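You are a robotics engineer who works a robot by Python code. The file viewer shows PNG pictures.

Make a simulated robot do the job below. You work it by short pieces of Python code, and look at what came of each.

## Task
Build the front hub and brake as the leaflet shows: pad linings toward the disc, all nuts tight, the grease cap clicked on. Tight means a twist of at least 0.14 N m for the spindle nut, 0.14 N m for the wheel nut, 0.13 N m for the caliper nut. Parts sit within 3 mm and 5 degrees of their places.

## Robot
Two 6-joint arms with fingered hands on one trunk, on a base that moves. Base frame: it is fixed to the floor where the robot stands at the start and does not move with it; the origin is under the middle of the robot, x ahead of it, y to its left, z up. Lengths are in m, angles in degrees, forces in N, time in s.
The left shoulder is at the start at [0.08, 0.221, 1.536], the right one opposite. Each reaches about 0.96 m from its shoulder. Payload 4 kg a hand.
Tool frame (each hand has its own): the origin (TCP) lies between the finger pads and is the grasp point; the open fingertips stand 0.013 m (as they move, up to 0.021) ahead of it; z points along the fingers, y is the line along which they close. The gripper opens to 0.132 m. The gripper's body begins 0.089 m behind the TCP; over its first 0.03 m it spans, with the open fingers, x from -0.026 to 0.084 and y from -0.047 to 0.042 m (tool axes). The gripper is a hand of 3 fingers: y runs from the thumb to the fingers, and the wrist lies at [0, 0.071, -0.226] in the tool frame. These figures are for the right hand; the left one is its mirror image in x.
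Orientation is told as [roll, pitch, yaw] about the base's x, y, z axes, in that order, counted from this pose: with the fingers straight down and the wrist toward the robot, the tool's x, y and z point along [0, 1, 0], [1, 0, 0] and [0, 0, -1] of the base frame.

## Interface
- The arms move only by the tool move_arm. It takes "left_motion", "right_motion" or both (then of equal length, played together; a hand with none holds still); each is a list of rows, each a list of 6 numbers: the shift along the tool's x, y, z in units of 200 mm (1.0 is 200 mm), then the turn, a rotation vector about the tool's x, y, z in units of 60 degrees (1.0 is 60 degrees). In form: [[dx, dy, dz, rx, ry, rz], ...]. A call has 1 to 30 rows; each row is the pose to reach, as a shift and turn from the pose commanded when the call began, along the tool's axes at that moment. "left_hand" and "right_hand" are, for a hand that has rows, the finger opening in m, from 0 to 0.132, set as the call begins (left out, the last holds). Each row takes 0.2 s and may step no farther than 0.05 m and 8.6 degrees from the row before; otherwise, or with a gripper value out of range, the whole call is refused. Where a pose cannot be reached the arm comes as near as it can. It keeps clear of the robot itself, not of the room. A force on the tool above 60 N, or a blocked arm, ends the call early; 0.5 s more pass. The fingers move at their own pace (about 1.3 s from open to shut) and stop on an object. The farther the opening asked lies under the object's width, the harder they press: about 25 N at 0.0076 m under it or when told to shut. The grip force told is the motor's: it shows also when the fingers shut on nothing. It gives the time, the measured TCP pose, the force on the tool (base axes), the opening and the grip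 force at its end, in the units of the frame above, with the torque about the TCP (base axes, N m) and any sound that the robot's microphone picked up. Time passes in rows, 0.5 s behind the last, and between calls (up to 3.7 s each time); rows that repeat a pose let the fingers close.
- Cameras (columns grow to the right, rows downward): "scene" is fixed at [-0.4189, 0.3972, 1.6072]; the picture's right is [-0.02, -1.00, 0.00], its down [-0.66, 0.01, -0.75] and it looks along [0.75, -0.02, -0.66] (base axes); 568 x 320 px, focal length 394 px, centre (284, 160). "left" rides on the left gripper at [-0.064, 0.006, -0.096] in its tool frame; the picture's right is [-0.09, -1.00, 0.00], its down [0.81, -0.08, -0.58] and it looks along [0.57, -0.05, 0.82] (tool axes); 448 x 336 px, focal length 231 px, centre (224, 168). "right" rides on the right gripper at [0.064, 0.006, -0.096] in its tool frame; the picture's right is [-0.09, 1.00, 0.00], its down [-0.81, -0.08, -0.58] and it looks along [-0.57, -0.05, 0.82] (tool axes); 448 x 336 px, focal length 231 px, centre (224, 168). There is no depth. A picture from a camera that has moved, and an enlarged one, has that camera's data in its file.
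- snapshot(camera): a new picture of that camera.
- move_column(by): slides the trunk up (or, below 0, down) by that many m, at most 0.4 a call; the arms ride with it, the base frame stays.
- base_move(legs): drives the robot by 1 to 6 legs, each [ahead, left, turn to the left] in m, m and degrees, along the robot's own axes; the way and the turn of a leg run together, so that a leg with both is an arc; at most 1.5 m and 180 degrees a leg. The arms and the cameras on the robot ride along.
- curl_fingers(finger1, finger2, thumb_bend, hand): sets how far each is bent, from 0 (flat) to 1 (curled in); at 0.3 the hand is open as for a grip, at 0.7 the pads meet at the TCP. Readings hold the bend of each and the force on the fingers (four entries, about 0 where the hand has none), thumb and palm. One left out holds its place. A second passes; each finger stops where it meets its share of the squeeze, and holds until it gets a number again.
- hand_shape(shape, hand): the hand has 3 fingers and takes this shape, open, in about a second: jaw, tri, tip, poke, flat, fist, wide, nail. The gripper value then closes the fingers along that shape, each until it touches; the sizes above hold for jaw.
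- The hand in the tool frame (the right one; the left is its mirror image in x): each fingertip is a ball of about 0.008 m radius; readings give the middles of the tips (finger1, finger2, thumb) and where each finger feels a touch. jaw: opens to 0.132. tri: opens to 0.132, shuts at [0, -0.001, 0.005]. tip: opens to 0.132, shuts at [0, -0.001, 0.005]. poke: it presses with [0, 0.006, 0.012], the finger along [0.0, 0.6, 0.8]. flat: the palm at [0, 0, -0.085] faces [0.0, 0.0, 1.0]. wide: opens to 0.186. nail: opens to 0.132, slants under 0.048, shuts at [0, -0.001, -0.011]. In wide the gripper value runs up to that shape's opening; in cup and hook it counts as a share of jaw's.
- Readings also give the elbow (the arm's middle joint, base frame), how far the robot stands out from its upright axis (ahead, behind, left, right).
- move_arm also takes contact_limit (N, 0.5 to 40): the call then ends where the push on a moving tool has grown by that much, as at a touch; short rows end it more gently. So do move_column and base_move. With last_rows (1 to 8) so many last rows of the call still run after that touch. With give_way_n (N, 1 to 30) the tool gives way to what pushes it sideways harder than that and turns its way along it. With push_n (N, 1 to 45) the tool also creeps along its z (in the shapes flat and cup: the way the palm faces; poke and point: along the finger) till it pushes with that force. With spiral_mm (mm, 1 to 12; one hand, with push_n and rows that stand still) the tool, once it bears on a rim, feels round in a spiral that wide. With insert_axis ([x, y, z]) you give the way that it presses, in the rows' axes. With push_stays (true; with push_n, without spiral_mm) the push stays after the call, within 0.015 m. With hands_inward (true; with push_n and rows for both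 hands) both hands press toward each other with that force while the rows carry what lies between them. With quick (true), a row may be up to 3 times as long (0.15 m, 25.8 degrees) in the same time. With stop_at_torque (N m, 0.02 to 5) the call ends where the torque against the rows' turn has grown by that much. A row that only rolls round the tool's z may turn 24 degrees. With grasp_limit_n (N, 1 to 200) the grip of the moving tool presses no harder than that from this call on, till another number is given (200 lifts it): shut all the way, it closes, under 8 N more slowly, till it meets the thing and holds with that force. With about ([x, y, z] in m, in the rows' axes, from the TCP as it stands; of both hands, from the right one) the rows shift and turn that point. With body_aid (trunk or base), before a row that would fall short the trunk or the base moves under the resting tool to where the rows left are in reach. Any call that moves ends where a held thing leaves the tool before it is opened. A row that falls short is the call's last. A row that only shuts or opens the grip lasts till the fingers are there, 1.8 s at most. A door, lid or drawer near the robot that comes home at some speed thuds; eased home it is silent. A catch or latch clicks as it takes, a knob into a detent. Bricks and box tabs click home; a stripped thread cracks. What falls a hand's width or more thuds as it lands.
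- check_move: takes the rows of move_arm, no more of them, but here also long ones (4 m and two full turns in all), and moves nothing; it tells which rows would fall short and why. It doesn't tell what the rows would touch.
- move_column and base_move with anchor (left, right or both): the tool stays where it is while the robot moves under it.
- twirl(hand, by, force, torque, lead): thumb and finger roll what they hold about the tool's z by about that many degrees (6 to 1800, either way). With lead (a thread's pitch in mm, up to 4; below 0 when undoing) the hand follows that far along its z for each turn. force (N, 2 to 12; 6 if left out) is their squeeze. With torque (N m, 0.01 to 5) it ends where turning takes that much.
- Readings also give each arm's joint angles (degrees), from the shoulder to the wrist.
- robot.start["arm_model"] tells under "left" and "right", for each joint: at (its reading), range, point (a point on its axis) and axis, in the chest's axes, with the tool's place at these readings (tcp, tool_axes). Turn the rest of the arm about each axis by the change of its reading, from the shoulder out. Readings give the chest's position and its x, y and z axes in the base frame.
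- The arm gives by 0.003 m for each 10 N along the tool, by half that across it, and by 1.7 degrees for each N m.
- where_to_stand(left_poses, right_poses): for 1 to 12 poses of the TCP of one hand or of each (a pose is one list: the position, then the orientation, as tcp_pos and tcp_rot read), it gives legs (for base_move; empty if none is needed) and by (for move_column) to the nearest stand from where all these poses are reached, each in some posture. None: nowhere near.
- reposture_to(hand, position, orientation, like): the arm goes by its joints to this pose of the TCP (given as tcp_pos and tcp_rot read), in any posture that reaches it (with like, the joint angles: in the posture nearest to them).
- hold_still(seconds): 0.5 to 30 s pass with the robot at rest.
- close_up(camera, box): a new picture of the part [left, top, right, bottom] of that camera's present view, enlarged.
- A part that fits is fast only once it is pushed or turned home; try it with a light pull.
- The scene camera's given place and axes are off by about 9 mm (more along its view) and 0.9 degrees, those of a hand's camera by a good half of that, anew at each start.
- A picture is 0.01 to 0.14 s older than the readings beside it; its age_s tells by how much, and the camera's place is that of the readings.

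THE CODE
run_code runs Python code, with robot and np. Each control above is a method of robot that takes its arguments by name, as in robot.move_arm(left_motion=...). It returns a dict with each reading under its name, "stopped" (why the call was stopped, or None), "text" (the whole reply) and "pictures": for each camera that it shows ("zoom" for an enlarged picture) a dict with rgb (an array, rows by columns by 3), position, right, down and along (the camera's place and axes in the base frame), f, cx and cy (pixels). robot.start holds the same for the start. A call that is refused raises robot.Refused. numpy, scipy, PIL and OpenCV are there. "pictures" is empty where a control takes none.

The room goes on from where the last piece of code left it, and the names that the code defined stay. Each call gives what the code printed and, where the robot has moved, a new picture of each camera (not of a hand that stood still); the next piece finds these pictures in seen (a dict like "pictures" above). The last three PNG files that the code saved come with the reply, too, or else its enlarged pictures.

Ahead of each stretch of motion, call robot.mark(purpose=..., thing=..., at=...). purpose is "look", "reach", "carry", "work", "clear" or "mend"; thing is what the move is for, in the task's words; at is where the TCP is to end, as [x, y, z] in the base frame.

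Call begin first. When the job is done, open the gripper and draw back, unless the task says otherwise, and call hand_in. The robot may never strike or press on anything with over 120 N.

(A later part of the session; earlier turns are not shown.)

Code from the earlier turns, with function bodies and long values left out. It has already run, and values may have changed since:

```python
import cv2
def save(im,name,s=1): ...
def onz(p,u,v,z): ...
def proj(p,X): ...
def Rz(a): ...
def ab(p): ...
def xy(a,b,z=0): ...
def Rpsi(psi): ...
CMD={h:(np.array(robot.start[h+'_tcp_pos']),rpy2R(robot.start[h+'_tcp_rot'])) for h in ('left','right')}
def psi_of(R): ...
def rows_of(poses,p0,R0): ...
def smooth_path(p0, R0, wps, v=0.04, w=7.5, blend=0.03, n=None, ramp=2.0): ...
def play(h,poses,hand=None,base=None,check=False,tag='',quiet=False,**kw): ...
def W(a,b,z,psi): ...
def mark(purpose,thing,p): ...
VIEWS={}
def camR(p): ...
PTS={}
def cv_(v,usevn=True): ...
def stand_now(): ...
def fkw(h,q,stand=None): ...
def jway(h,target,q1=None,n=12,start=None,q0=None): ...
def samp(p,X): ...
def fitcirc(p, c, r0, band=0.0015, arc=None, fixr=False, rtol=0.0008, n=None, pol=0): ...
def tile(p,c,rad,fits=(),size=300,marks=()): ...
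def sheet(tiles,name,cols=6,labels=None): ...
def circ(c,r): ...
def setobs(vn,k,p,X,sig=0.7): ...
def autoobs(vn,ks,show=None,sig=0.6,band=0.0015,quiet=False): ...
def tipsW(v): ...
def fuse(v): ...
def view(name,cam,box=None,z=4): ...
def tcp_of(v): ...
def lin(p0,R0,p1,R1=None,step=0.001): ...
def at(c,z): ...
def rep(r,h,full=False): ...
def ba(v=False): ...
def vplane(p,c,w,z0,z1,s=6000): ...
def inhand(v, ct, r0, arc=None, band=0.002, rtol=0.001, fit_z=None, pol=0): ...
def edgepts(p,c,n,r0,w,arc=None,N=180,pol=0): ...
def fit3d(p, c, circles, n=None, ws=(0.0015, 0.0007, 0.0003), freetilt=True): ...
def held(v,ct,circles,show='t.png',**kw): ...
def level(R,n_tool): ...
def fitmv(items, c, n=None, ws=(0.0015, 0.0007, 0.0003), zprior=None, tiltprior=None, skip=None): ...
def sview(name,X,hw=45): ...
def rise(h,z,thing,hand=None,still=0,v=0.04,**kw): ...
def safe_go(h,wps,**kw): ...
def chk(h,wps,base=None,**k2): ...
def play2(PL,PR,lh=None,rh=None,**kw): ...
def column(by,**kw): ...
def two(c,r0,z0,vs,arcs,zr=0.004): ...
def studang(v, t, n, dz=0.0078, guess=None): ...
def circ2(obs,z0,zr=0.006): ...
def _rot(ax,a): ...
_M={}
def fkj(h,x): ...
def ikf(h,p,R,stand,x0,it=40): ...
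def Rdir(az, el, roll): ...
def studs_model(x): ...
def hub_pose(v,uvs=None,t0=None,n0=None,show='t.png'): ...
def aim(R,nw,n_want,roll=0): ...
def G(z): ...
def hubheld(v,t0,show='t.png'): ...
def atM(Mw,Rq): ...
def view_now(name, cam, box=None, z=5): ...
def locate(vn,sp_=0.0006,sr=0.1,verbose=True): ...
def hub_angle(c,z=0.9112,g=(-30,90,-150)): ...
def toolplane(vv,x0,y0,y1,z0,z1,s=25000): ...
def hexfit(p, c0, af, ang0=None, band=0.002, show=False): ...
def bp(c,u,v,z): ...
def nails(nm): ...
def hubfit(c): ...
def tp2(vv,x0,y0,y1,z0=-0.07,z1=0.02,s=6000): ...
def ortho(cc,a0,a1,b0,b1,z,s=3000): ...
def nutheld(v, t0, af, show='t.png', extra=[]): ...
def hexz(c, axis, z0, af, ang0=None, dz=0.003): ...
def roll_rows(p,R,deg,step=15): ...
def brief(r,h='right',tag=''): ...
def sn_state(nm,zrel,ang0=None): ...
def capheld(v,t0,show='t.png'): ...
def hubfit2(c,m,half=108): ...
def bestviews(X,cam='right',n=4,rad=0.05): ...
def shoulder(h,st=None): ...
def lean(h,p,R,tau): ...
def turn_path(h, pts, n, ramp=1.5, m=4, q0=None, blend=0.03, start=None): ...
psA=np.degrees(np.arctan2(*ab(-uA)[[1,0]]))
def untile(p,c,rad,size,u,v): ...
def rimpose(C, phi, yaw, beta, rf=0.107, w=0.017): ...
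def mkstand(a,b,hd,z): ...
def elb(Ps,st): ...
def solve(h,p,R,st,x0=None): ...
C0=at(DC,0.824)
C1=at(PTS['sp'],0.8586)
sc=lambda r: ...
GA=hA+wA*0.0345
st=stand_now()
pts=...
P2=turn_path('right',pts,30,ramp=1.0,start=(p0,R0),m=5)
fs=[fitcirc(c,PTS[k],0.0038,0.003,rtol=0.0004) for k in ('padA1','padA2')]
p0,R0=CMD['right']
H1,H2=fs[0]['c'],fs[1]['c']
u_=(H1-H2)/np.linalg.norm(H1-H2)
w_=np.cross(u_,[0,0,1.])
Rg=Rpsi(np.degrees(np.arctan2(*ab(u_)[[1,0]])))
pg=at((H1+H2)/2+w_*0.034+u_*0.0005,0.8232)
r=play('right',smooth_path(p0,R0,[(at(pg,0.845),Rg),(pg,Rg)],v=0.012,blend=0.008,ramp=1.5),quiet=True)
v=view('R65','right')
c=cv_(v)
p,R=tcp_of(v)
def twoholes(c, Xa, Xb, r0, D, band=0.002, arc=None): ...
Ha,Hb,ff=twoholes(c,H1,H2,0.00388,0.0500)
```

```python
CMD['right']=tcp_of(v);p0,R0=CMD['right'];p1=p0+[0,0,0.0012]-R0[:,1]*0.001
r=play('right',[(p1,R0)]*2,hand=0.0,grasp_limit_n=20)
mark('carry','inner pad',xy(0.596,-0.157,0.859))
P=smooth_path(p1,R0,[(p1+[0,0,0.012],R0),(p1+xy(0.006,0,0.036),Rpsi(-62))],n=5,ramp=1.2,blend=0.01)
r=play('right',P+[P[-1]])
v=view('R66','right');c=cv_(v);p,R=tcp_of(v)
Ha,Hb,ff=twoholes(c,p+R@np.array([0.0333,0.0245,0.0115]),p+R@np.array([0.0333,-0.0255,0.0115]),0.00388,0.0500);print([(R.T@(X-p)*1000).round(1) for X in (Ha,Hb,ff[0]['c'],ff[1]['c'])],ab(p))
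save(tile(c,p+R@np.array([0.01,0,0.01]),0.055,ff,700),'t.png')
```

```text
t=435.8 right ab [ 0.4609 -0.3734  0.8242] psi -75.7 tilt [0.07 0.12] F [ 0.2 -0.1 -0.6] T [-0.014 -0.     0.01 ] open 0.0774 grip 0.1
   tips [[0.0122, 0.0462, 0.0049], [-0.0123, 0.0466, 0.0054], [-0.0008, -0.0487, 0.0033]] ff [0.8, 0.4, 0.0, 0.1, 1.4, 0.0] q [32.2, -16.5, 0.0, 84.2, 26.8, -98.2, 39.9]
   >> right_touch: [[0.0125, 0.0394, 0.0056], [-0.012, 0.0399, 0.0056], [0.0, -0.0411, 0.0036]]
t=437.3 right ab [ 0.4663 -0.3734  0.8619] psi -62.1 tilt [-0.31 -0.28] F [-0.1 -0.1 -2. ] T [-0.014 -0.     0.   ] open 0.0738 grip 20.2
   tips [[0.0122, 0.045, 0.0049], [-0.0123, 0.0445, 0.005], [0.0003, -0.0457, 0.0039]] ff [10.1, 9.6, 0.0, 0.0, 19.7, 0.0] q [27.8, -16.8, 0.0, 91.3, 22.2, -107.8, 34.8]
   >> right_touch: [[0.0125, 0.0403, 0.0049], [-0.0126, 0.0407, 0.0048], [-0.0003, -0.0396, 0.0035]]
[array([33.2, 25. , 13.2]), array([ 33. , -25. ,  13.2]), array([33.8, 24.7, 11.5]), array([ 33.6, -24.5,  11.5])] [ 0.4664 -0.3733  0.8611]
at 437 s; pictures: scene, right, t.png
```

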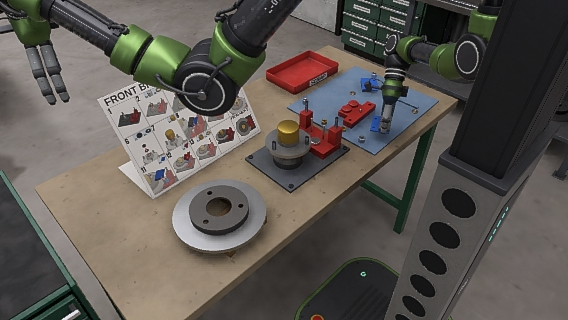

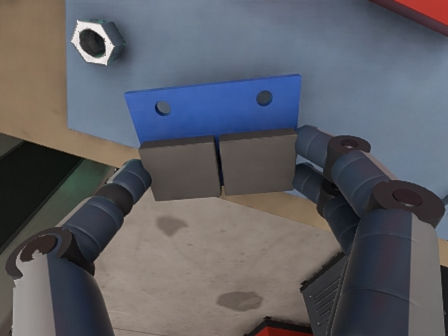

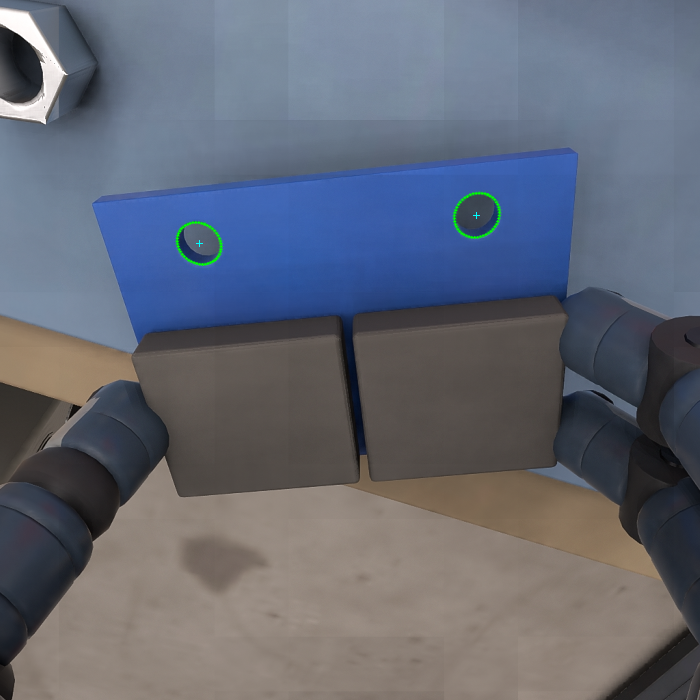

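```python
CMD['right']=tcp_of(v);p0,R0=CMD['right'];tH=[R.T@(X-p) for X in (Ha,Hb)]
PM=(PTS['pin1']+PTS['pin2'])/2;Rp=Rpsi(180);ph=at(PM-Rp@((tH[0]+tH[1])/2),0.957)
pts=[(p0,psi_of(R0),0),(xy(0.525,-0.37,0.895),-8,0.223),(xy(0.565,-0.33,0.945),57,0.492),(xy(0.59,-0.25,0.966),115,0.732),(ph,180,1)]
P2=turn_path('right',pts,30,ramp=1.0,start=(p0,R0),m=5)
t_=robot.check_move(right_motion=rows_of(P2,p0,R0))['text'];print(t_);assert 'every row' in t_
r=play('right',P2)
v=view('R67','right');c=cv_(v);p,R=tcp_of(v)
Ha,Hb,ff=twoholes(c,p+R@tH[0],p+R@tH[1],0.00388,0.0500);print([(R.T@(X-p)*1000).round(1) for X in (Ha,Hb)],ab(p))
save(tile(c,at(PM,0.90),0.075,ff+[circ(PTS[k],0.003) for k in ('pin1','pin2')]+[circ(PTS[k],0.004) for k in ('stud1','stud2')],1000),'t.png')
```

```text
lean [0, 2, 5, 7, 9, 11, 12, 13, 14, 14, 14, 14, 13, 12, 10, 8, 6, 4, 2, 1, 0, 0, 0, 0, 0, 0, 0, 0, 0, 0, 0] max step [0.0124 8.7199]
every row is in reach
right fingertips at the last pose, as now bent (base frame): [[0.516, 0.256, 0.951], [0.5, 0.273, 0.951], [0.574, 0.327, 0.953]]
Traceback (most recent call last):
  File "code157", line 6, in <module>
    r=play('right',P2)
  File "code10", line 56, in play
    r=robot.move_arm(**a,**kw)
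Refused: row 2 steps farther than a row can; nothing moved
at 437 s; pictures: scene
```

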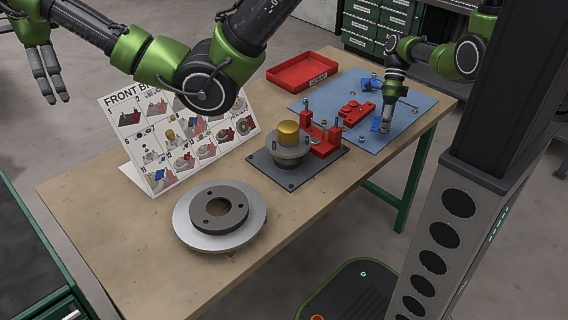

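```python
pts=[(p0,psi_of(R0),0),(xy(0.525,-0.37,0.895),-10,0.223),(xy(0.565,-0.33,0.945),52,0.49),(xy(0.59,-0.25,0.966),108,0.73),(ph,171,1)]
P2=turn_path('right',pts,30,ramp=1.0,start=(p0,R0),m=5)
t_=robot.check_move(right_motion=rows_of(P2,p0,R0))['text'];assert 'every row' in t_
r=play('right',P2)
v=view('R67','right');c=cv_(v);p,R=tcp_of(v)
Ha,Hb,ff=twoholes(c,p+R@tH[0],p+R@tH[1],0.00388,0.0500);print([(R.T@(X-p)*1000).round(1) for X in (Ha,Hb)],ab(p))
save(tile(c,at(PM,0.90),0.075,ff+[circ(PTS[k],0.003) for k in ('pin1','pin2')]+[circ(PTS[k],0.004) for k in ('stud1','stud2')],1000),'t.png')
```

```text
lean [0, 2, 5, 7, 9, 11, 12, 13, 14, 15, 15, 15, 14, 13, 12, 10, 8, 6, 4, 2, 1, 0, 0, 0, 0, 0, 0, 0, 0, 0, 0] max step [0.0124 8.4242]
t=444.4 right ab [ 0.5958 -0.1576  0.9566] psi 171.0 tilt [ 0.27 -0.24] F [-0.2  0.8 -1.4] T [-0.007 -0.007  0.02 ] open 0.0737 grip 20.1
   tips [[0.0122, 0.045, 0.0049], [-0.0123, 0.0445, 0.005], [0.0003, -0.0457, 0.0039]] ff [10.1, 9.5, 0.0, 0.0, 19.5, 0.0] q [-35.6, -12.7, 0.0, 104.3, -30.4, -64.0, -128.7]
   >> right_touch: [[0.0117, 0.0399, 0.0051], [-0.0122, 0.04, 0.0046], [0.0004, -0.0406, 0.0039]]
[array([33.1, 25. , 13.3]), array([ 32.9, -25. ,  13.3])] [ 0.5957 -0.1574  0.9567]
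at 444 s; pictures: scene, right, t.png
```

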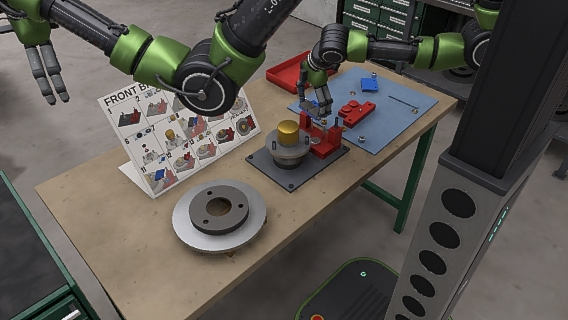

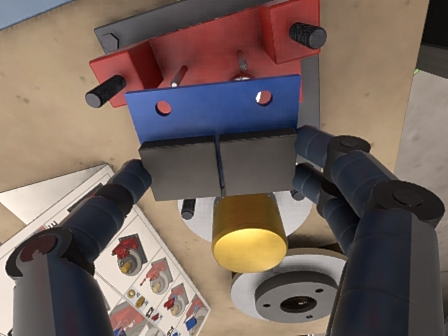

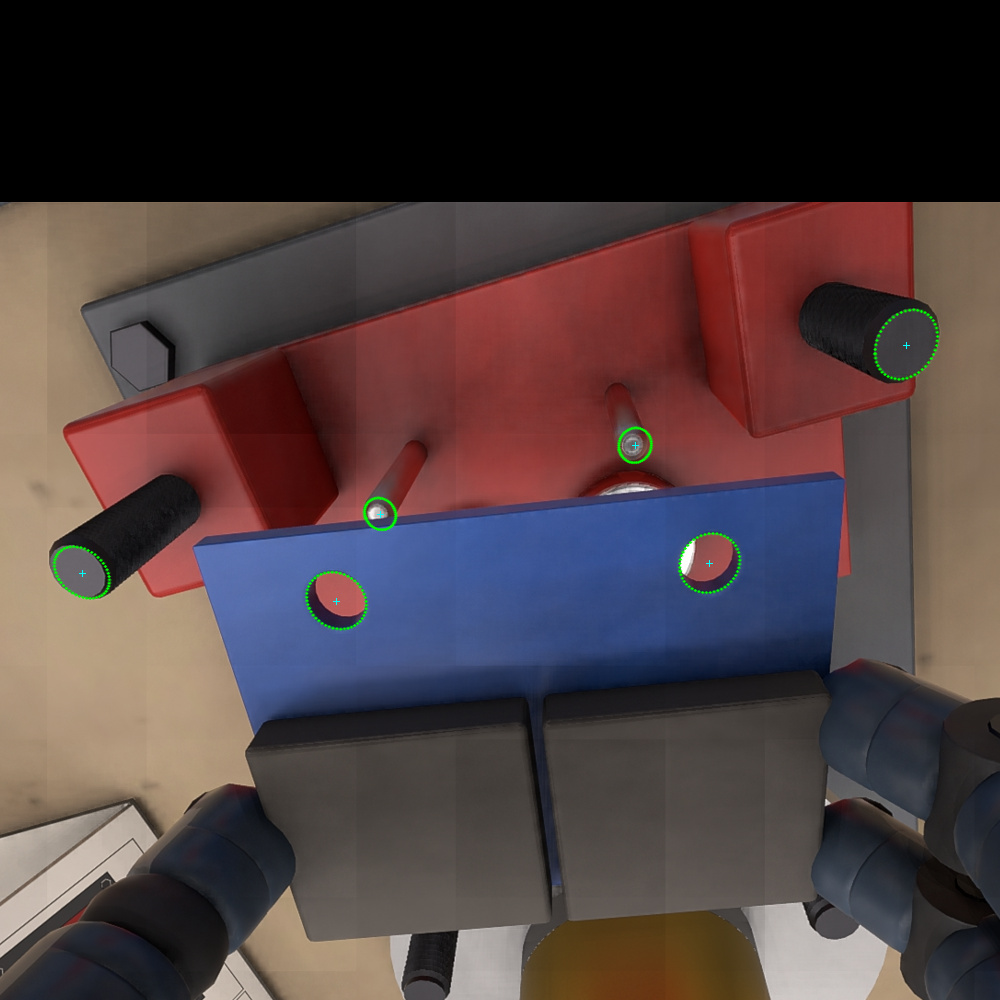

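```python
autoobs('R67',['stud1','stud2'])
CMD['right']=tcp_of(v);p0,R0=CMD['right'];tH=[R.T@(X-p) for X in (Ha,Hb)]
def align_two(R,tH,Xa,Xb):
    # level hand turned so that the two holes line up with the two pins
    Rl=Rpsi(psi_of(R));d=Rl@(tH[0]-tH[1]);e=Xa-Xb;a=np.degrees(np.arctan2(e[1],e[0])-np.arctan2(d[1],d[0]));return Rz((a+180)%360-180)@Rl
R1=align_two(R0,tH,PTS['pin2'],PTS['pin1']);p1=at(PM-R1@((tH[0]+tH[1])/2),0.9085);print(psi_of(R1))
r=play('right',smooth_path(p0,R0,[(at(p1,0.944),R1),(p1,R1)],v=0.012,w=4,blend=0.006,ramp=1.5),quiet=True);brief(r)
v=view('R68','right');c=cv_(v);p,R=tcp_of(v)
Ha,Hb,ff=twoholes(c,p+R@tH[0],p+R@tH[1],0.00388,0.0500);print([(R.T@(X-p)*1000).round(1) for X in (Ha,Hb)],ab(p))
autoobs('R68',['stud1','stud2'],band=0.003)
z=cv_(view('Rx','right',[130,70,300,130],6))
sheet([tile(z,X,0.007,[circ(X,0.00388),circ(PTS[k],0.0028)],450) for X,k in ((Hb,'pin1'),(Ha,'pin2'))],'t.png')
print((ab(Hb-PTS['pin1'])*1000).round(1),(ab(Ha-PTS['pin2'])*1000).round(1))
```

```text
R67 stud1 [ 0.51 -0.37  0.  ] 4.01 0.93 0.38 
R67 stud2 [-0.01 -0.1   0.  ] 4.1 0.92 0.67 
179.6000994157999
 t=446.2 [ 0.5969 -0.1592  0.9091] psi 180 F [ 0.6 -0.2 -2.1] Tz -0.04 open 0.0737 grip 20.3 [10.1, 9.4, 19.5]  []
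[array([33.1, 25. , 13.4]), array([ 32.8, -25. ,  13.4])] [ 0.5962 -0.1585  0.9086]
R68 stud1 [ 0.18 -0.64  0.  ] 3.99 0.97 0.32 
R68 stud2 [ 0.08 -0.57  0.  ] 3.95 0.89 0.36 
[ 0.  -0.8  9.3] [ 0.1 -0.9  9.2]
at 446 s; pictures: scene, right, t.png
```

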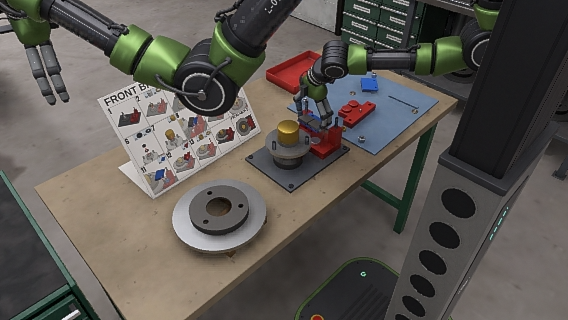

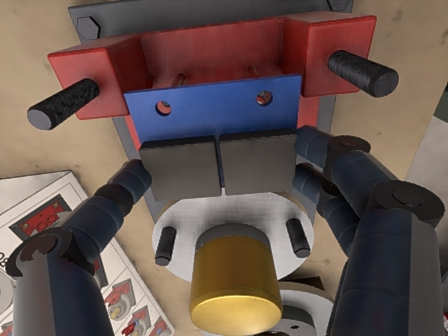

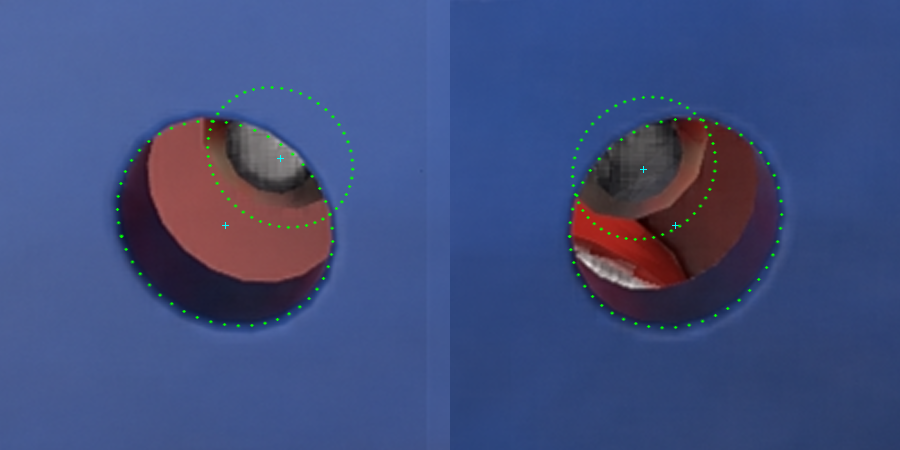

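```python
p0,R0=CMD['right'];p1=p0+xy(0,0.0002,-0.010)
r=play('right',lin(p0,R0,p1,step=0.002)+lin(p1,R0,p1+[0,0,-0.032],step=0.004)+lin(p1+[0,0,-0.032],R0,p1+[0,0,-0.041],step=0.0015),contact_limit=4)
v=view_now('R69','right');c=cv_(v);p,R=tcp_of(v)
Ha,Hb,ff=twoholes(c,p+R@tH[0],p+R@tH[1],0.00388,0.0500);print([(R.T@(X-p)*1000).round(1) for X in (Ha,Hb)],ab(p),ab(p+R@tH[0]))
s=sview('Sx',at(PM,0.85)+xy(0,0.03),22);save(s,'t.png',3)
```

```text
t=451.0 right ab [ 0.5952 -0.1579  0.8616] psi 179.6 tilt [-0.2  0.1] F [-1.4 -0.6  1. ] T [-0.03   0.084  0.02 ] open 0.0737 grip 20.0
   tips [[0.0122, 0.045, 0.0049], [-0.0123, 0.0445, 0.005], [0.0003, -0.0457, 0.0039]] ff [10.6, 9.7, 0.1, 0.0, 19.8, 0.0] q [-33.5, -10.2, 0.0, 85.8, -30.3, -45.0, -130.2]
   >> right_touch: [[0.012, 0.0394, 0.0052], [-0.0116, 0.0403, 0.0054], [-0.0003, -0.0409, 0.004]]
   >> stopped in row 20 (right hand): the force on the tool changed by as much as was asked; the commanded pose now lies on the row's line, as far along as the tool got
[array([33.4, 25. , 12.3]), array([ 33.1, -25. ,  12.3])] [ 0.5957 -0.158   0.8608] [ 0.5704 -0.1909  0.8475]
at 451 s; pictures: scene, right, t.png
```

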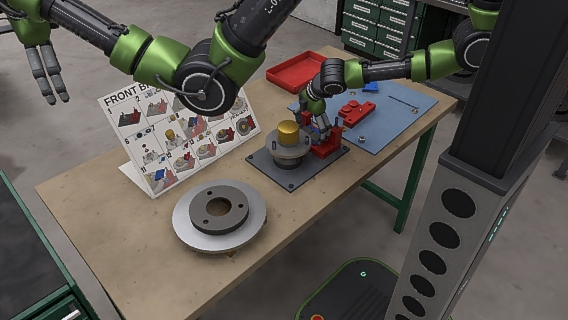

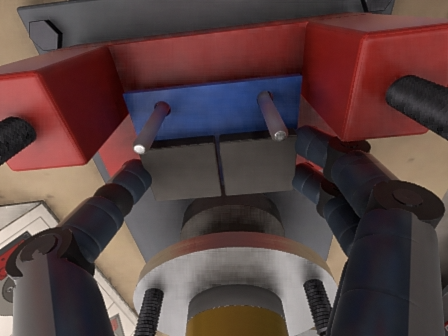

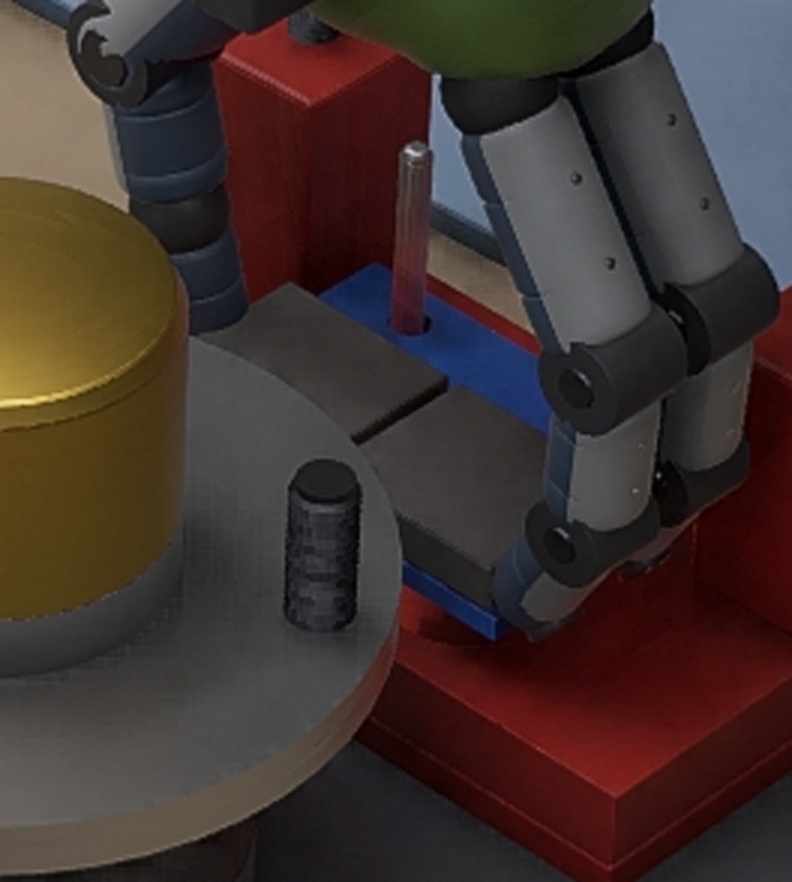

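```python
r=rise('right',0.975,'inner pad',hand=0.096,still=2,v=0.035)
v=view('R70','right');c=cv_(v);p,R=tcp_of(v)
autoobs('R70',['stud1','stud2'],band=0.003)
save(tile(c,at(PM,0.85)+xy(0,0.025),0.07,[circ(at(PTS[k],0.8485),0.00388) for k in ('pin1','pin2')],900),'t.png')
s=sview('Sx',at(PM,0.85)+xy(0,0.03),22);save(s,'s.png',3)
```

```text
t=454.5 right ab [ 0.5965 -0.1573  0.9734] psi 179.6 tilt [-0.1  0.1] F [-0.3 -1.4 -0.3] T [ 0.042  0.015 -0.01 ] open 0.0949 grip 0.1
   tips [[0.0121, 0.0544, 0.0056], [-0.0114, 0.0557, 0.0051], [0.0001, -0.0573, 0.0042]] ff [0.0, 0.0, 0.1, 0.0, 0.0, 0.0] q [-33.7, -13.6, 0.0, 107.9, -24.0, -61.7, -140.5]
R70 stud1 [ 0.39 -0.68  0.  ] 4.06 0.95 0.57 
R70 stud2 [-0.22 -0.54  0.  ] 4.09 0.95 0.67
at 455 s; pictures: scene, right, t.png, s.png
```

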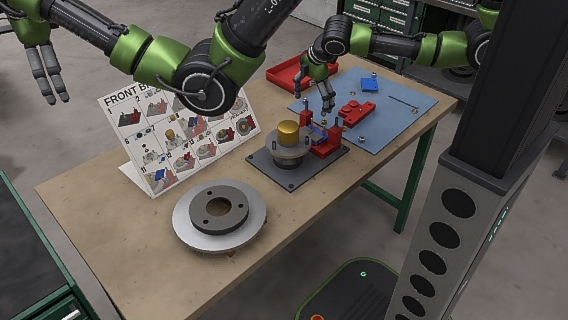

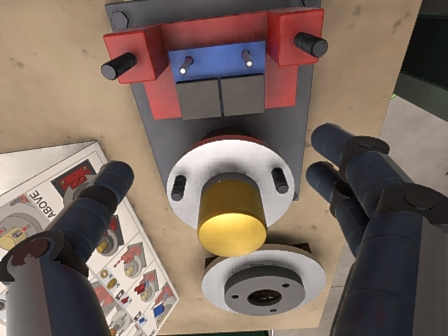

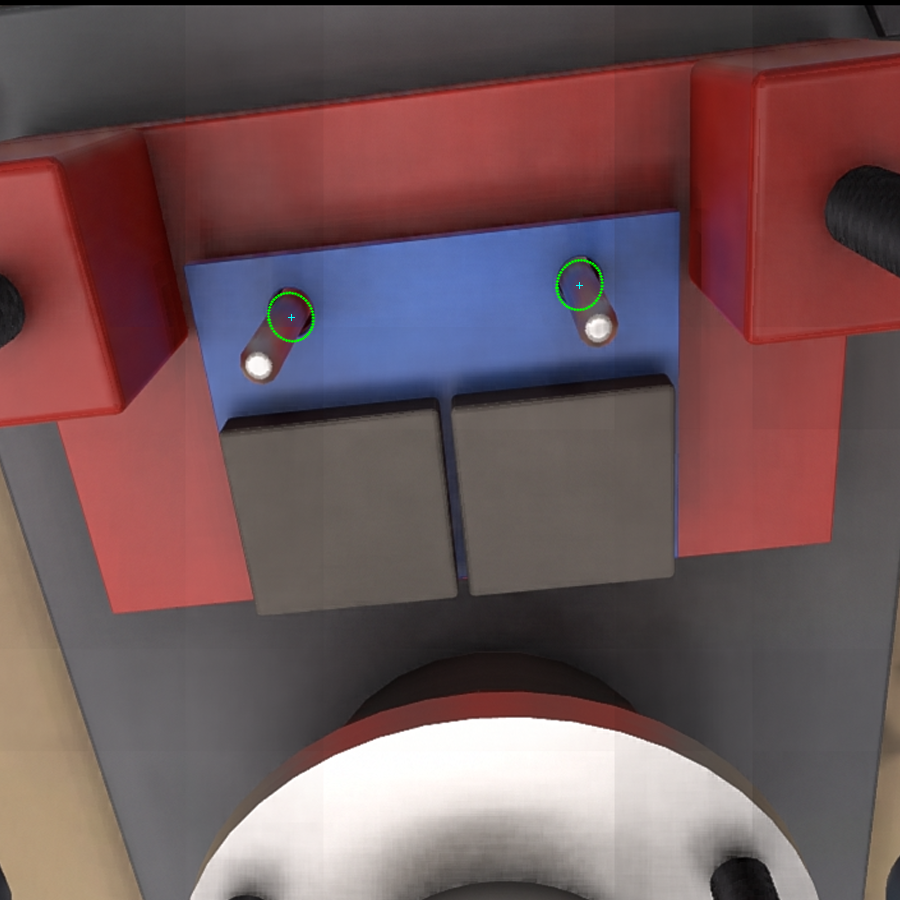

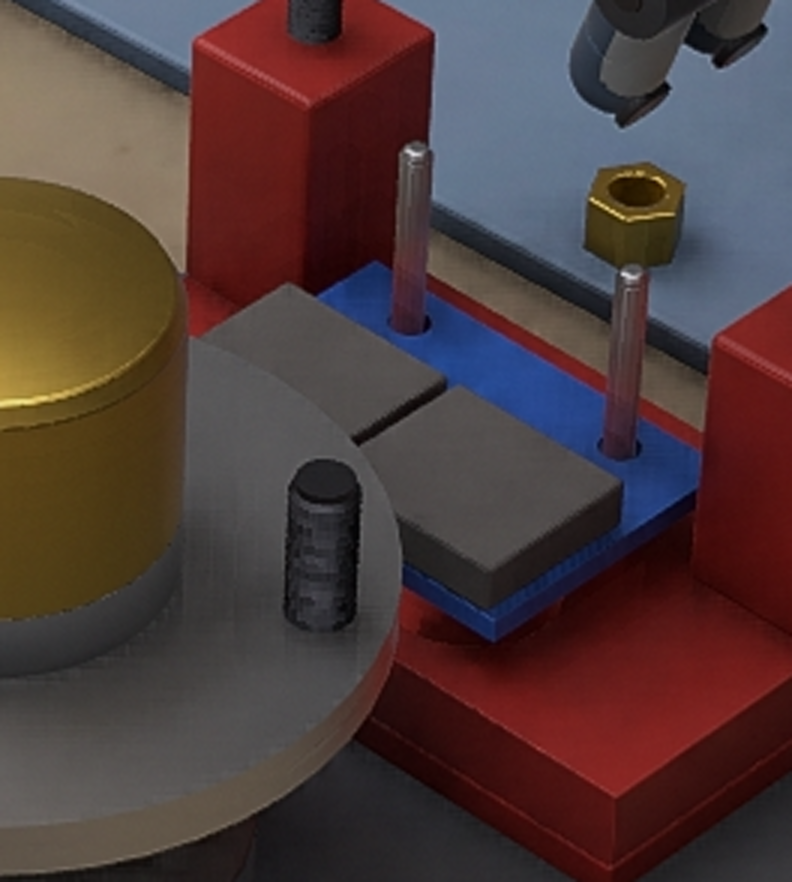

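```python
s=robot.snapshot(camera='scene')['pictures']['scene'];S1=cv_(VIEWS['S1'])
def sp_(u,v,z): return ab(onz(S1,(u-284)/394*S1['f']+S1['cx'],(v-160)/394*S1['f']+S1['cy'],z)).round(3)
print('right front leg',sp_(398,231,0),'table corner',sp_(36,188,0.804),'base front',sp_(370,258,0.25),sp_(297,315,0.25),sp_(397,272,0.25))
print('cabinet',[sp_(u,v,z) for (u,v) in ((0,171),(66,283),(100,320)) for z in (0.8,)])
T=[]
for nm in ('L0','L1','L2','L3','L10','L13','R0','R1','R64'):
    cc=cv_(VIEWS[nm]);im=cv2.resize(cc['rgb'],(448,336),interpolation=cv2.INTER_AREA);k=448/cc['rgb'].shape[1]
    th=np.linspace(0,2*np.pi,60);X=xy(0.1,0.22,0.0)+0.33*np.stack([np.cos(th),np.sin(th),0*th],1)
    for x in X:
        if (x-cc['position'])@cc['along']>0.05: cv2.circle(im,tuple((proj(cc,x)*k).astype(int)),1,(0,255,0),-1)
    cv2.putText(im,nm,(4,14),0,0.5,(255,255,0),1);T.append(im)
save(np.vstack([np.hstack(T[i:i+3]) for i in (0,3,6)]),'t.png')
save(cv_(VIEWS['S0'])['rgb'],'s.png',1100/VIEWS['S0']['rgb'].shape[1])
print(robot.start['text'][:1500])
```

```text
right front leg [ 0.454 -0.716  0.   ] table corner [1.021 0.535 0.804] base front [ 0.38  -0.318  0.25 ] [0.42  0.067 0.25 ] [ 0.267 -0.341  0.25 ]
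cabinet [array([1.177, 0.587, 0.8  ]), array([0.661, 0.597, 0.8  ]), array([0.522, 0.58 , 0.8  ])]
time: 0.0
left_tcp_pos: [0.7281, 0.2208, 1.0049]
left_tcp_rot: [0.0, -28.7, 0.1]
left_force: [-0.7, -0.8, 0.8]
left_ft_torque: [-0.01, -0.01, 0.0]
left_opening: 0.132
left_grip_force: 0.1
left_shape: jaw
left_bend: [0.3, 0.3, 0.3]
left_finger forces: [0.0, 0.1, 0.1, 0.0, 0.1, 0.1]
left_fingertips: [[-0.0115, 0.0741, 0.0053], [0.0122, 0.0744, 0.0049], [-0.0003, -0.0751, 0.0033]]
left_joint angles: [0.0, 36.6, 0.0, 56.8, 0.0, -104.6, 0.0]
left_elbow: [0.3349, 0.2208, 1.2588]
right_tcp_pos: [0.6536, -0.196, 0.9858]
right_tcp_rot: [0.1, 0.1, 0.1]
right_force: [-0.2, -0.7, 0.4]
right_ft_torque: [0.02, 0.01, 0.02]
right_opening: 0.132
right_grip_force: 0.0
right_shape: jaw
right_bend: [0.3, 0.3, 0.3]
right_finger forces: [0.0, 0.0, 0.1, 0.0, 0.1, 0.1]
right_fingertips: [[0.0122, 0.0745, 0.0045], [-0.0122, 0.0738, 0.0049], [-0.0004, -0.0749, 0.0042]]
right_joint angles: [-2.2, 51.6, 0.0, 24.6, 1.5, -116.0, 2.3]
right_elbow: [0.3944, -0.2066, 1.3327]
trunk travel left (down, up): [-0.788, 0.052]
robot x, y, heading: [-0.0, -0.0018, 0.2]
stands out: [0.807, 0.29, 0.293, 0.295]
chest position: [0.0062, -0.0001, 1.5358]
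chest axes: [[1.0, 0.0, -0.0038], [0.0, 1.0, -0.0001], [0.0038, 0.0001, 1.0]]
at 455 s; pictures: t.png, s.png
```

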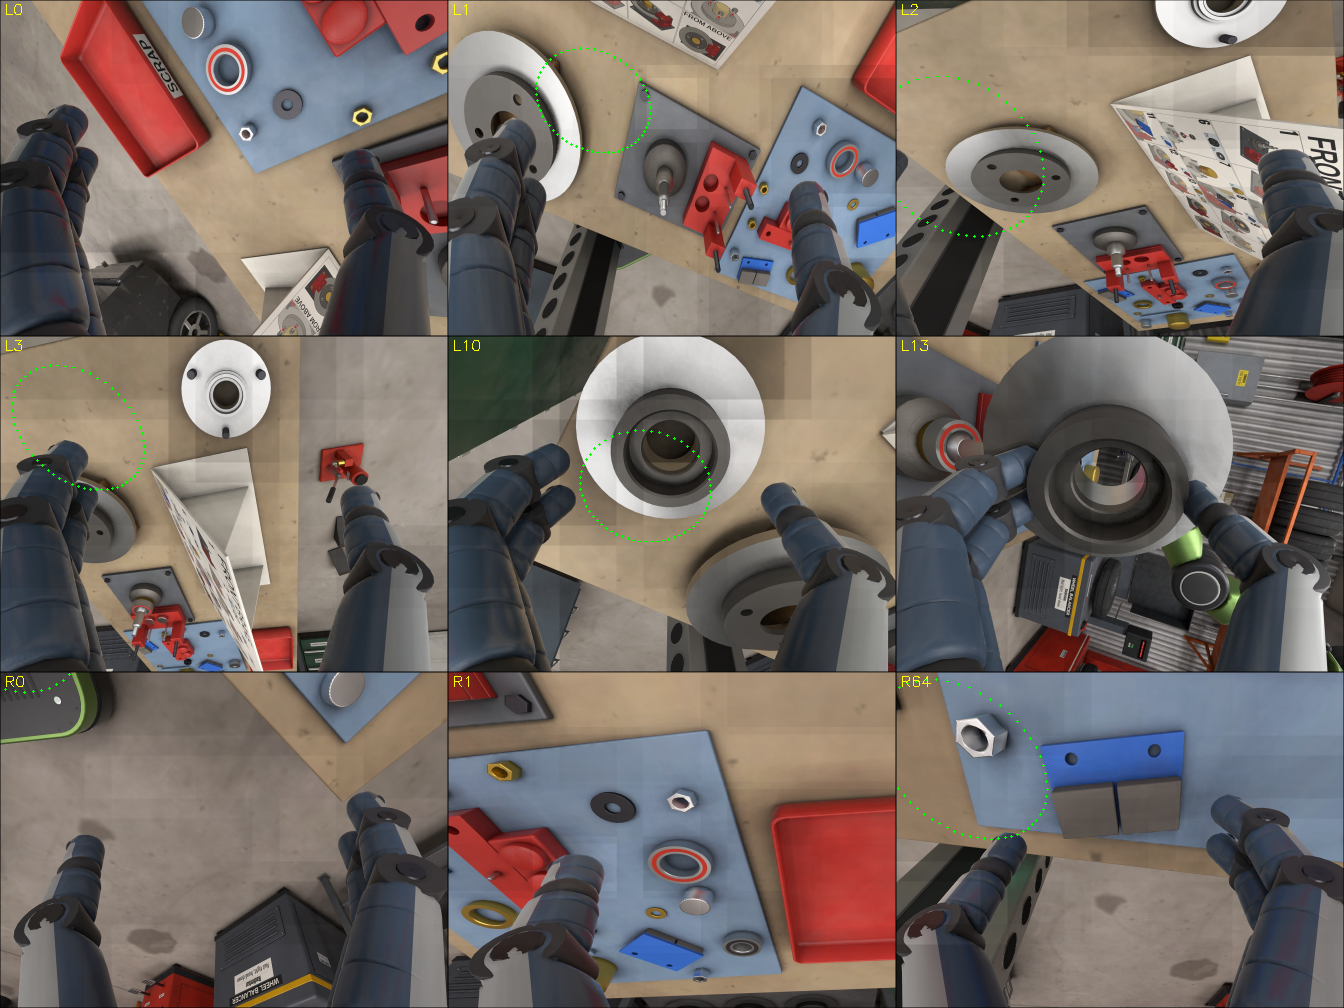

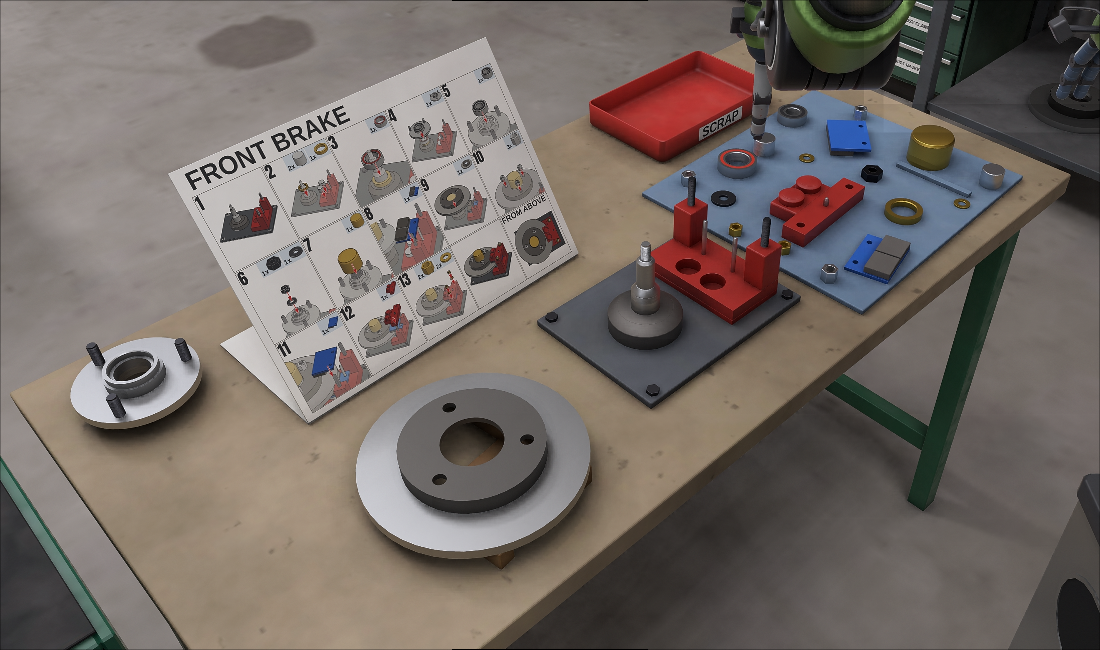

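```python
def draw3(cc,segs,w=900):
    k=w/cc['rgb'].shape[1];im=cv2.resize(cc['rgb'],None,fx=k,fy=k,interpolation=cv2.INTER_AREA);im=(np.clip(im/255.,0,1)**0.7*255).astype(np.uint8)
    for (A,B,col) in segs:
        for f in np.linspace(0,1,40):
            x=A+(B-A)*f
            if (x-cc['position'])@cc['along']>0.03:
                uv=proj(cc,x)*k
                if np.abs(uv).max()<5000: cv2.circle(im,tuple(uv.astype(int)),1,col,-1)
    return im
cand=[]
for nm,vv in VIEWS.items():
    cc=cv_(vv);H_,W_=cc['rgb'].shape[:2];n=0
    for X in (xy(0.55,0.6,0.95),xy(0.5,0.6,1.0),xy(0.6,0.6,0.9),xy(0.45,0.6,1.05)):
        if (X-cc['position'])@cc['along']>0.05:
            uv=proj(cc,X)
            if 0<uv[0]<W_ and 0<uv[1]<H_: n+=1
    if n>=2: cand.append((nm,n))
print(cand)
segs=[]
for z,col in ((0.8,(255,0,0)),(0.9,(255,255,0)),(1.0,(0,255,255))):
    A=xy(*sp_(66,283,z)[:2],z);B=xy(*sp_(0,171,z)[:2],z);print(z,ab(A),ab(B));segs+=[(A,B,col),(A,at(A,0.3),col)]
save(np.vstack([np.hstack([draw3(cv_(VIEWS[n]),segs,700) for n in row]) for row in (('R63','R26'),('L10','L9'))]),'t.png')
z=view('Sx','scene',[0,160,160,320],5);save(z,'s.png')
```

```text
[('S0', 4), ('S1', 4), ('S4', 4), ('R17', 4), ('R18', 4), ('R19', 4), ('R20', 4), ('R21', 4)]
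0.8 [0.661 0.597 0.8  ] [1.177 0.587 0.8  ]
0.9 [0.575 0.594 0.9  ] [1.027 0.585 0.9  ]
1.0 [0.489 0.592 1.   ] [0.878 0.584 1.   ]
at 455 s; pictures: t.png, s.png
```

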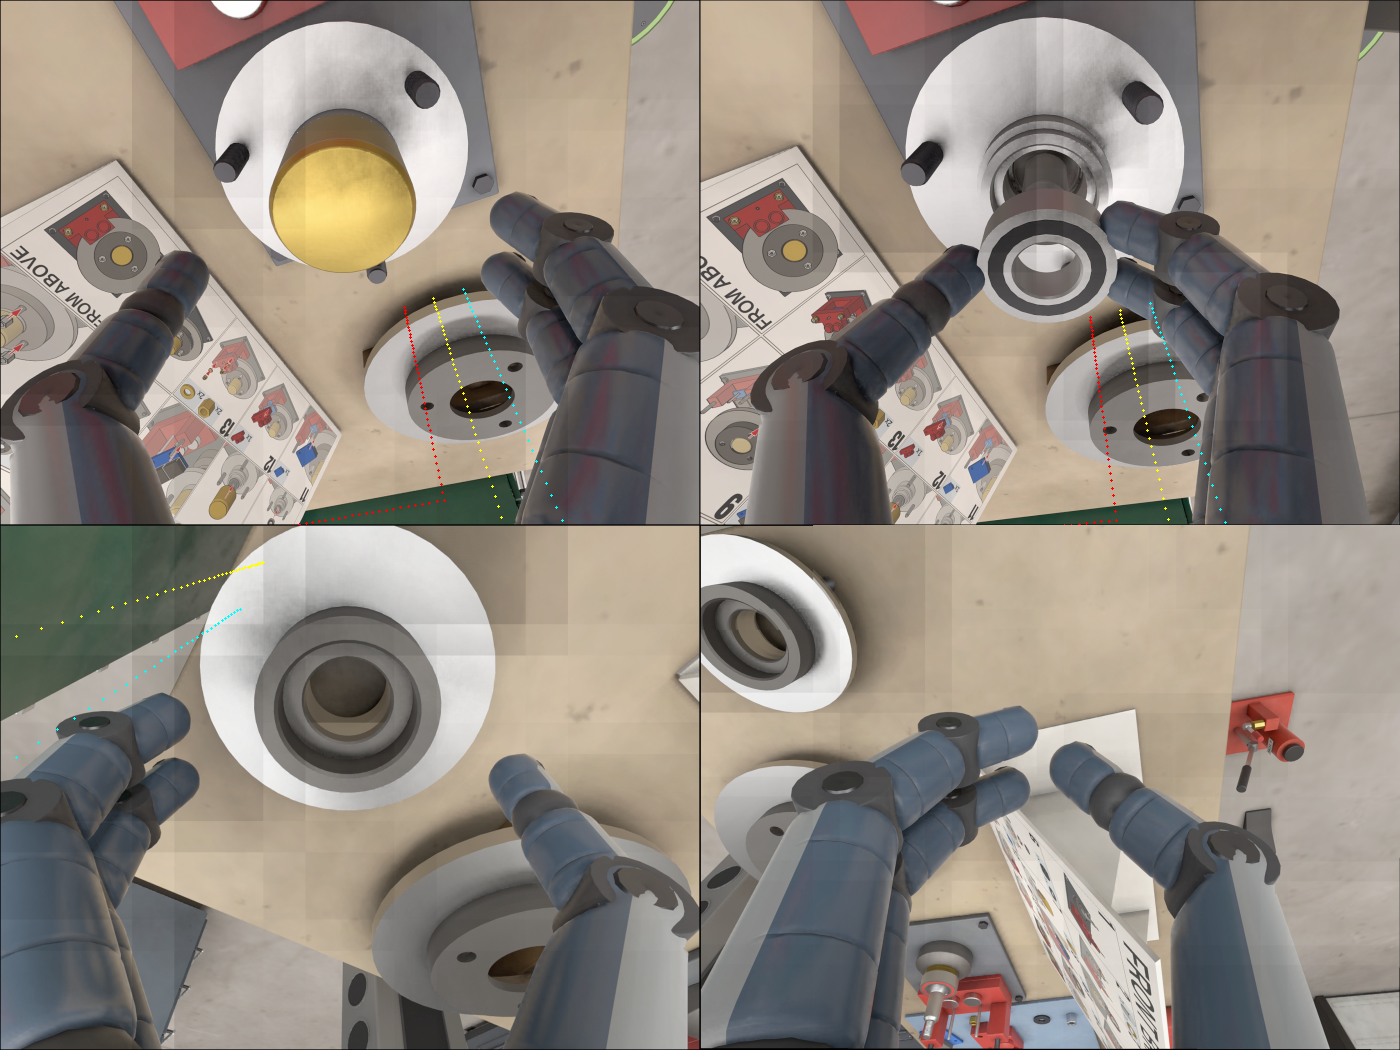

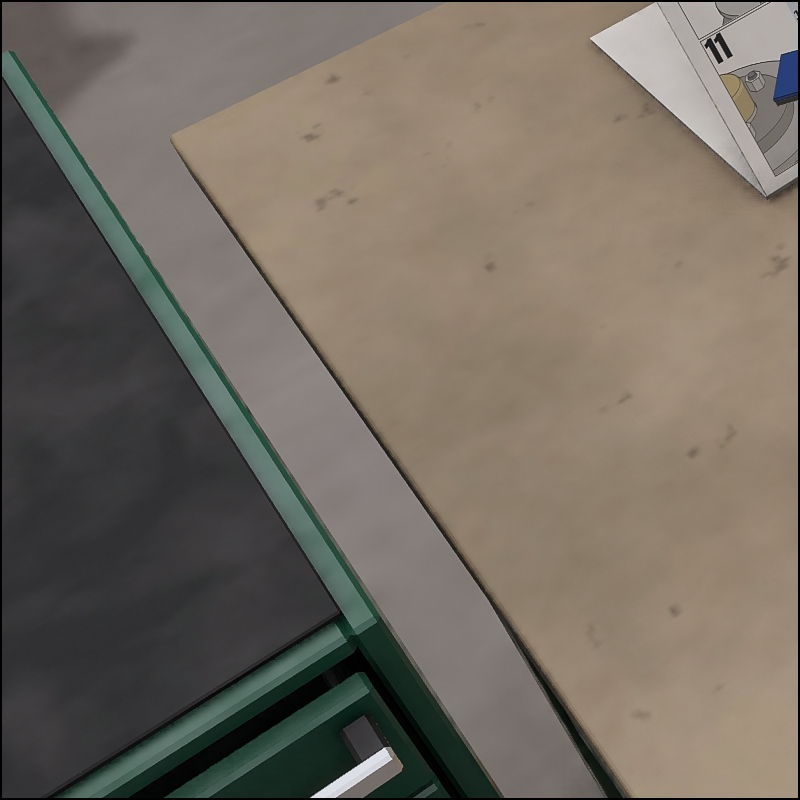

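```python
def rimpose(C,phi,yaw,beta,rf=0.107,w=0.017,flip=False):
    # C: centre of the ring's underside; the lower fingertip(s) lie under it at radius rf
    az=phi+180+yaw;R=Rdir(az,-beta,180 if flip else 0);F=np.array(C)+xy(np.cos(np.radians(phi)),np.sin(np.radians(phi)))*rf-[0,0,0.0075]
    return F-R@(np.array([0,-(w/2+0.009),0.004]) if flip else np.array([0,w/2+0.008,0.005])),R
def solve(h,p,R,st,x0=None):
    sh=shoulder(h,st);w_=p+R@np.array([0,0.071,-0.226]);d=w_-sh;az=(np.degrees(np.arctan2(d[1],d[0]))-st[2]+180)%360-180;s=1 if h=='left' else -1
    best=(np.zeros(6),-999,None)
    for x in ([x0] if x0 is not None else [(s*az,20,70,j5,j6,j7) for j5,j6,j7 in ((0,-60,0),(40,-70,120),(-40,-70,-120),(70,-70,-60),(-70,-70,60),(70,-70,60),(-70,-70,-60))]):
        o=ikf(h,p,R,st,x)
        if o[2] is not None:
            xx=o[0].copy()
            if xx[4]>0 and x0 is None: xx[3]+=180;xx[4]*=-1;xx[5]+=180
            xx[3]=(xx[3]+180)%360-180;xx[5]=(xx[5]+180)%360-180;rg=_M[h][5];m=np.minimum(xx-rg[:,0],rg[:,1]-xx).min()
            if m>best[1]: best=(xx,m,o[2])
            if x0 is None and m>-60: break
    return best
st=stand_now();s0=ab(np.array([st[0],st[1],0]));print(s0)
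for z in (1.25,1.35,1.45,1.53):
    s2=(st[0],st[1],st[2],z)
    for h,ph,fl,be,yaws in (('left',0,True,33,(0,20,35)),('right',180,False,41,(-30,-15,0)),('right',180,True,33,(-30,0))):
        for yaw in yaws:
            out=[]
            for C,phi in ((C0,63.8),(C1,45)):
                o=solve(h,*rimpose(C,phi+ph,yaw,be,flip=fl),s2);out.append((round(o[1]),round(elb(o[2],s2),3) if o[2] is not None else 0,o[0].round(0).astype(int).tolist()))
            print(z,h,fl,yaw,out)
```

```text
[ 0.197  -0.0972  0.    ]
1.25 left True 0 [(-13, np.float64(0.286), [40, 23, 90, 8, -128, -152]), (-15, np.float64(0.232), [-1, 22, 96, 16, -130, -125])]
1.25 left True 20 [(-12, np.float64(0.268), [45, 19, 95, 13, -127, -135]), (-13, np.float64(0.209), [3, 17, 105, 19, -128, -107])]
1.25 left True 35 [(-11, np.float64(0.248), [49, 15, 101, 16, -126, -122]), (-11, np.float64(0.188), [5, 12, 112, 21, -126, -93])]
1.25 right False -30 [(27, np.float64(0.123), [-80, -6, 111, -75, -49, -111]), (7, np.float64(0.321), [-73, -39, 140, -82, -59, -103])]
1.25 right False -15 [(31, np.float64(0.152), [-73, -11, 116, -58, -28, -125]), (5, np.float64(0.315), [-52, -46, 142, -73, -23, -108])]
1.25 right False 0 [(-3, np.float64(0.159), [-62, -12, 117, 5, -16, 175]), (5, np.float64(0.205), [-20, -46, 142, 75, -26, 106])]
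1.25 right True -30 [(9, np.float64(0.068), [-73, 5, 114, -11, -106, 35]), (-2, np.float64(0.227), [-55, -26, 149, -11, -109, 35])]
1.25 right True 0 [(12, np.float64(0.09), [-63, 1, 119, 1, -103, -1]), (-4, np.float64(0.196), [-30, -29, 151, 5, -105, -13])]
1.35 left True 0 [(3, np.float64(0.273), [40, 20, 76, 7, -112, -155]), (0, np.float64(0.212), [-1, 18, 85, 13, -115, -130])]
1.35 left True 20 [(3, np.float64(0.252), [45, 16, 82, 11, -112, -139]), (2, np.float64(0.186), [3, 12, 94, 16, -113, -112])]
1.35 left True 35 [(4, np.float64(0.229), [49, 12, 88, 14, -111, -126]), (4, np.float64(0.164), [5, 7, 101, 18, -111, -99])]
1.35 right False -30 [(26, np.float64(0.124), [-81, -6, 95, -90, -47, -89]), (24, np.float64(0.315), [-73, -38, 123, -92, -58, -84])]
1.35 right False -15 [(34, np.float64(0.153), [-73, -11, 99, -91, -24, -88]), (22, np.float64(0.305), [-52, -44, 125, -109, -24, -69])]
1.35 right False 0 [(45, np.float64(0.159), [-62, -12, 100, 119, -2, 61]), (22, np.float64(0.201), [-20, -44, 125, 107, -26, 71])]
1.35 right True -30 [(25, np.float64(0.085), [-73, 1, 102, -11, -90, 39]), (13, np.float64(0.255), [-55, -32, 134, -11, -90, 39])]
1.35 right True 0 [(29, np.float64(0.107), [-63, -3, 106, 1, -86, -1]), (11, np.float64(0.212), [-30, -35, 136, 4, -85, -15])]
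1.45 left True 0 [(15, np.float64(0.289), [41, 23, 55, 7, -94, -157]), (16, np.float64(0.214), [-1, 19, 68, 12, -99, -134])]
1.45 left True 20 [(21, np.float64(0.263), [45, 18, 63, 10, -94, -142]), (18, np.float64(0.185), [3, 12, 78, 15, -97, -117])]
1.45 left True 35 [(21, np.float64(0.237), [49, 13, 70, 13, -94, -130]), (20, np.float64(0.161), [5, 6, 85, 16, -95, -104])]
1.45 right False -30 [(26, np.float64(0.096), [-81, -1, 72, -106, -49, -65]), (33, np.float64(0.287), [-73, -33, 103, -101, -60, -67])]
1.45 right False -15 [(34, np.float64(0.126), [-73, -6, 77, -124, -29, -51]), (28, np.float64(0.28), [-53, -38, 105, -132, -31, -43])]
1.45 right False 0 [(-12, np.float64(0.134), [-62, -8, 79, 176, -18, 4]), (28, np.float64(0.19), [-20, -38, 105, 129, -33, 46])]
1.45 right True -30 [(33, np.float64(0.083), [-74, 2, 84, -11, -73, 42]), (30, np.float64(0.253), [-55, -31, 117, -11, -74, 42])]
1.45 right True 0 [(44, np.float64(0.105), [-63, -2, 89, 1, -70, -1]), (28, np.float64(0.209), [-30, -34, 119, 5, -69, -16])]
1.53 left True 0 [(-999, 0, [0, 0, 0, 0, 0, 0]), (33, np.float64(0.24), [-1, 24, 45, 12, -82, -137])]
1.53 left True 20 [(26, np.float64(0.313), [46, 27, 34, 11, -75, -146]), (32, np.float64(0.202), [3, 15, 59, 15, -83, -121])]
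1.53 left True 35 [(38, np.float64(0.275), [49, 20, 46, 13, -77, -134]), (34, np.float64(0.174), [5, 9, 68, 17, -81, -108])]
1.53 right False -30 [(26, np.float64(0.048), [-81, 8, 44, -119, -56, -44]), (34, np.float64(0.249), [-73, -27, 84, -107, -63, -53])]
1.53 right False -15 [(22, np.float64(0.08), [-73, 2, 52, -142, -41, -30]), (21, np.float64(0.248), [-53, -31, 86, -143, -40, -29])]
1.53 right False 0 [(-14, np.float64(0.094), [-63, 0, 54, 178, -34, 2]), (24, np.float64(0.176), [-20, -31, 86, 140, -41, 32])]
1.53 right True -30 [(33, np.float64(0.065), [-74, 6, 65, -12, -59, 45]), (38, np.float64(0.236), [-55, -28, 102, -12, -61, 45])]
1.53 right True 0 [(44, np.float64(0.089), [-63, 2, 70, 1, -55, -1]), (36, np.float64(0.199), [-30, -30, 103, 5, -57, -17])]
at 455 s; pictures: none, as the robot has not moved
```

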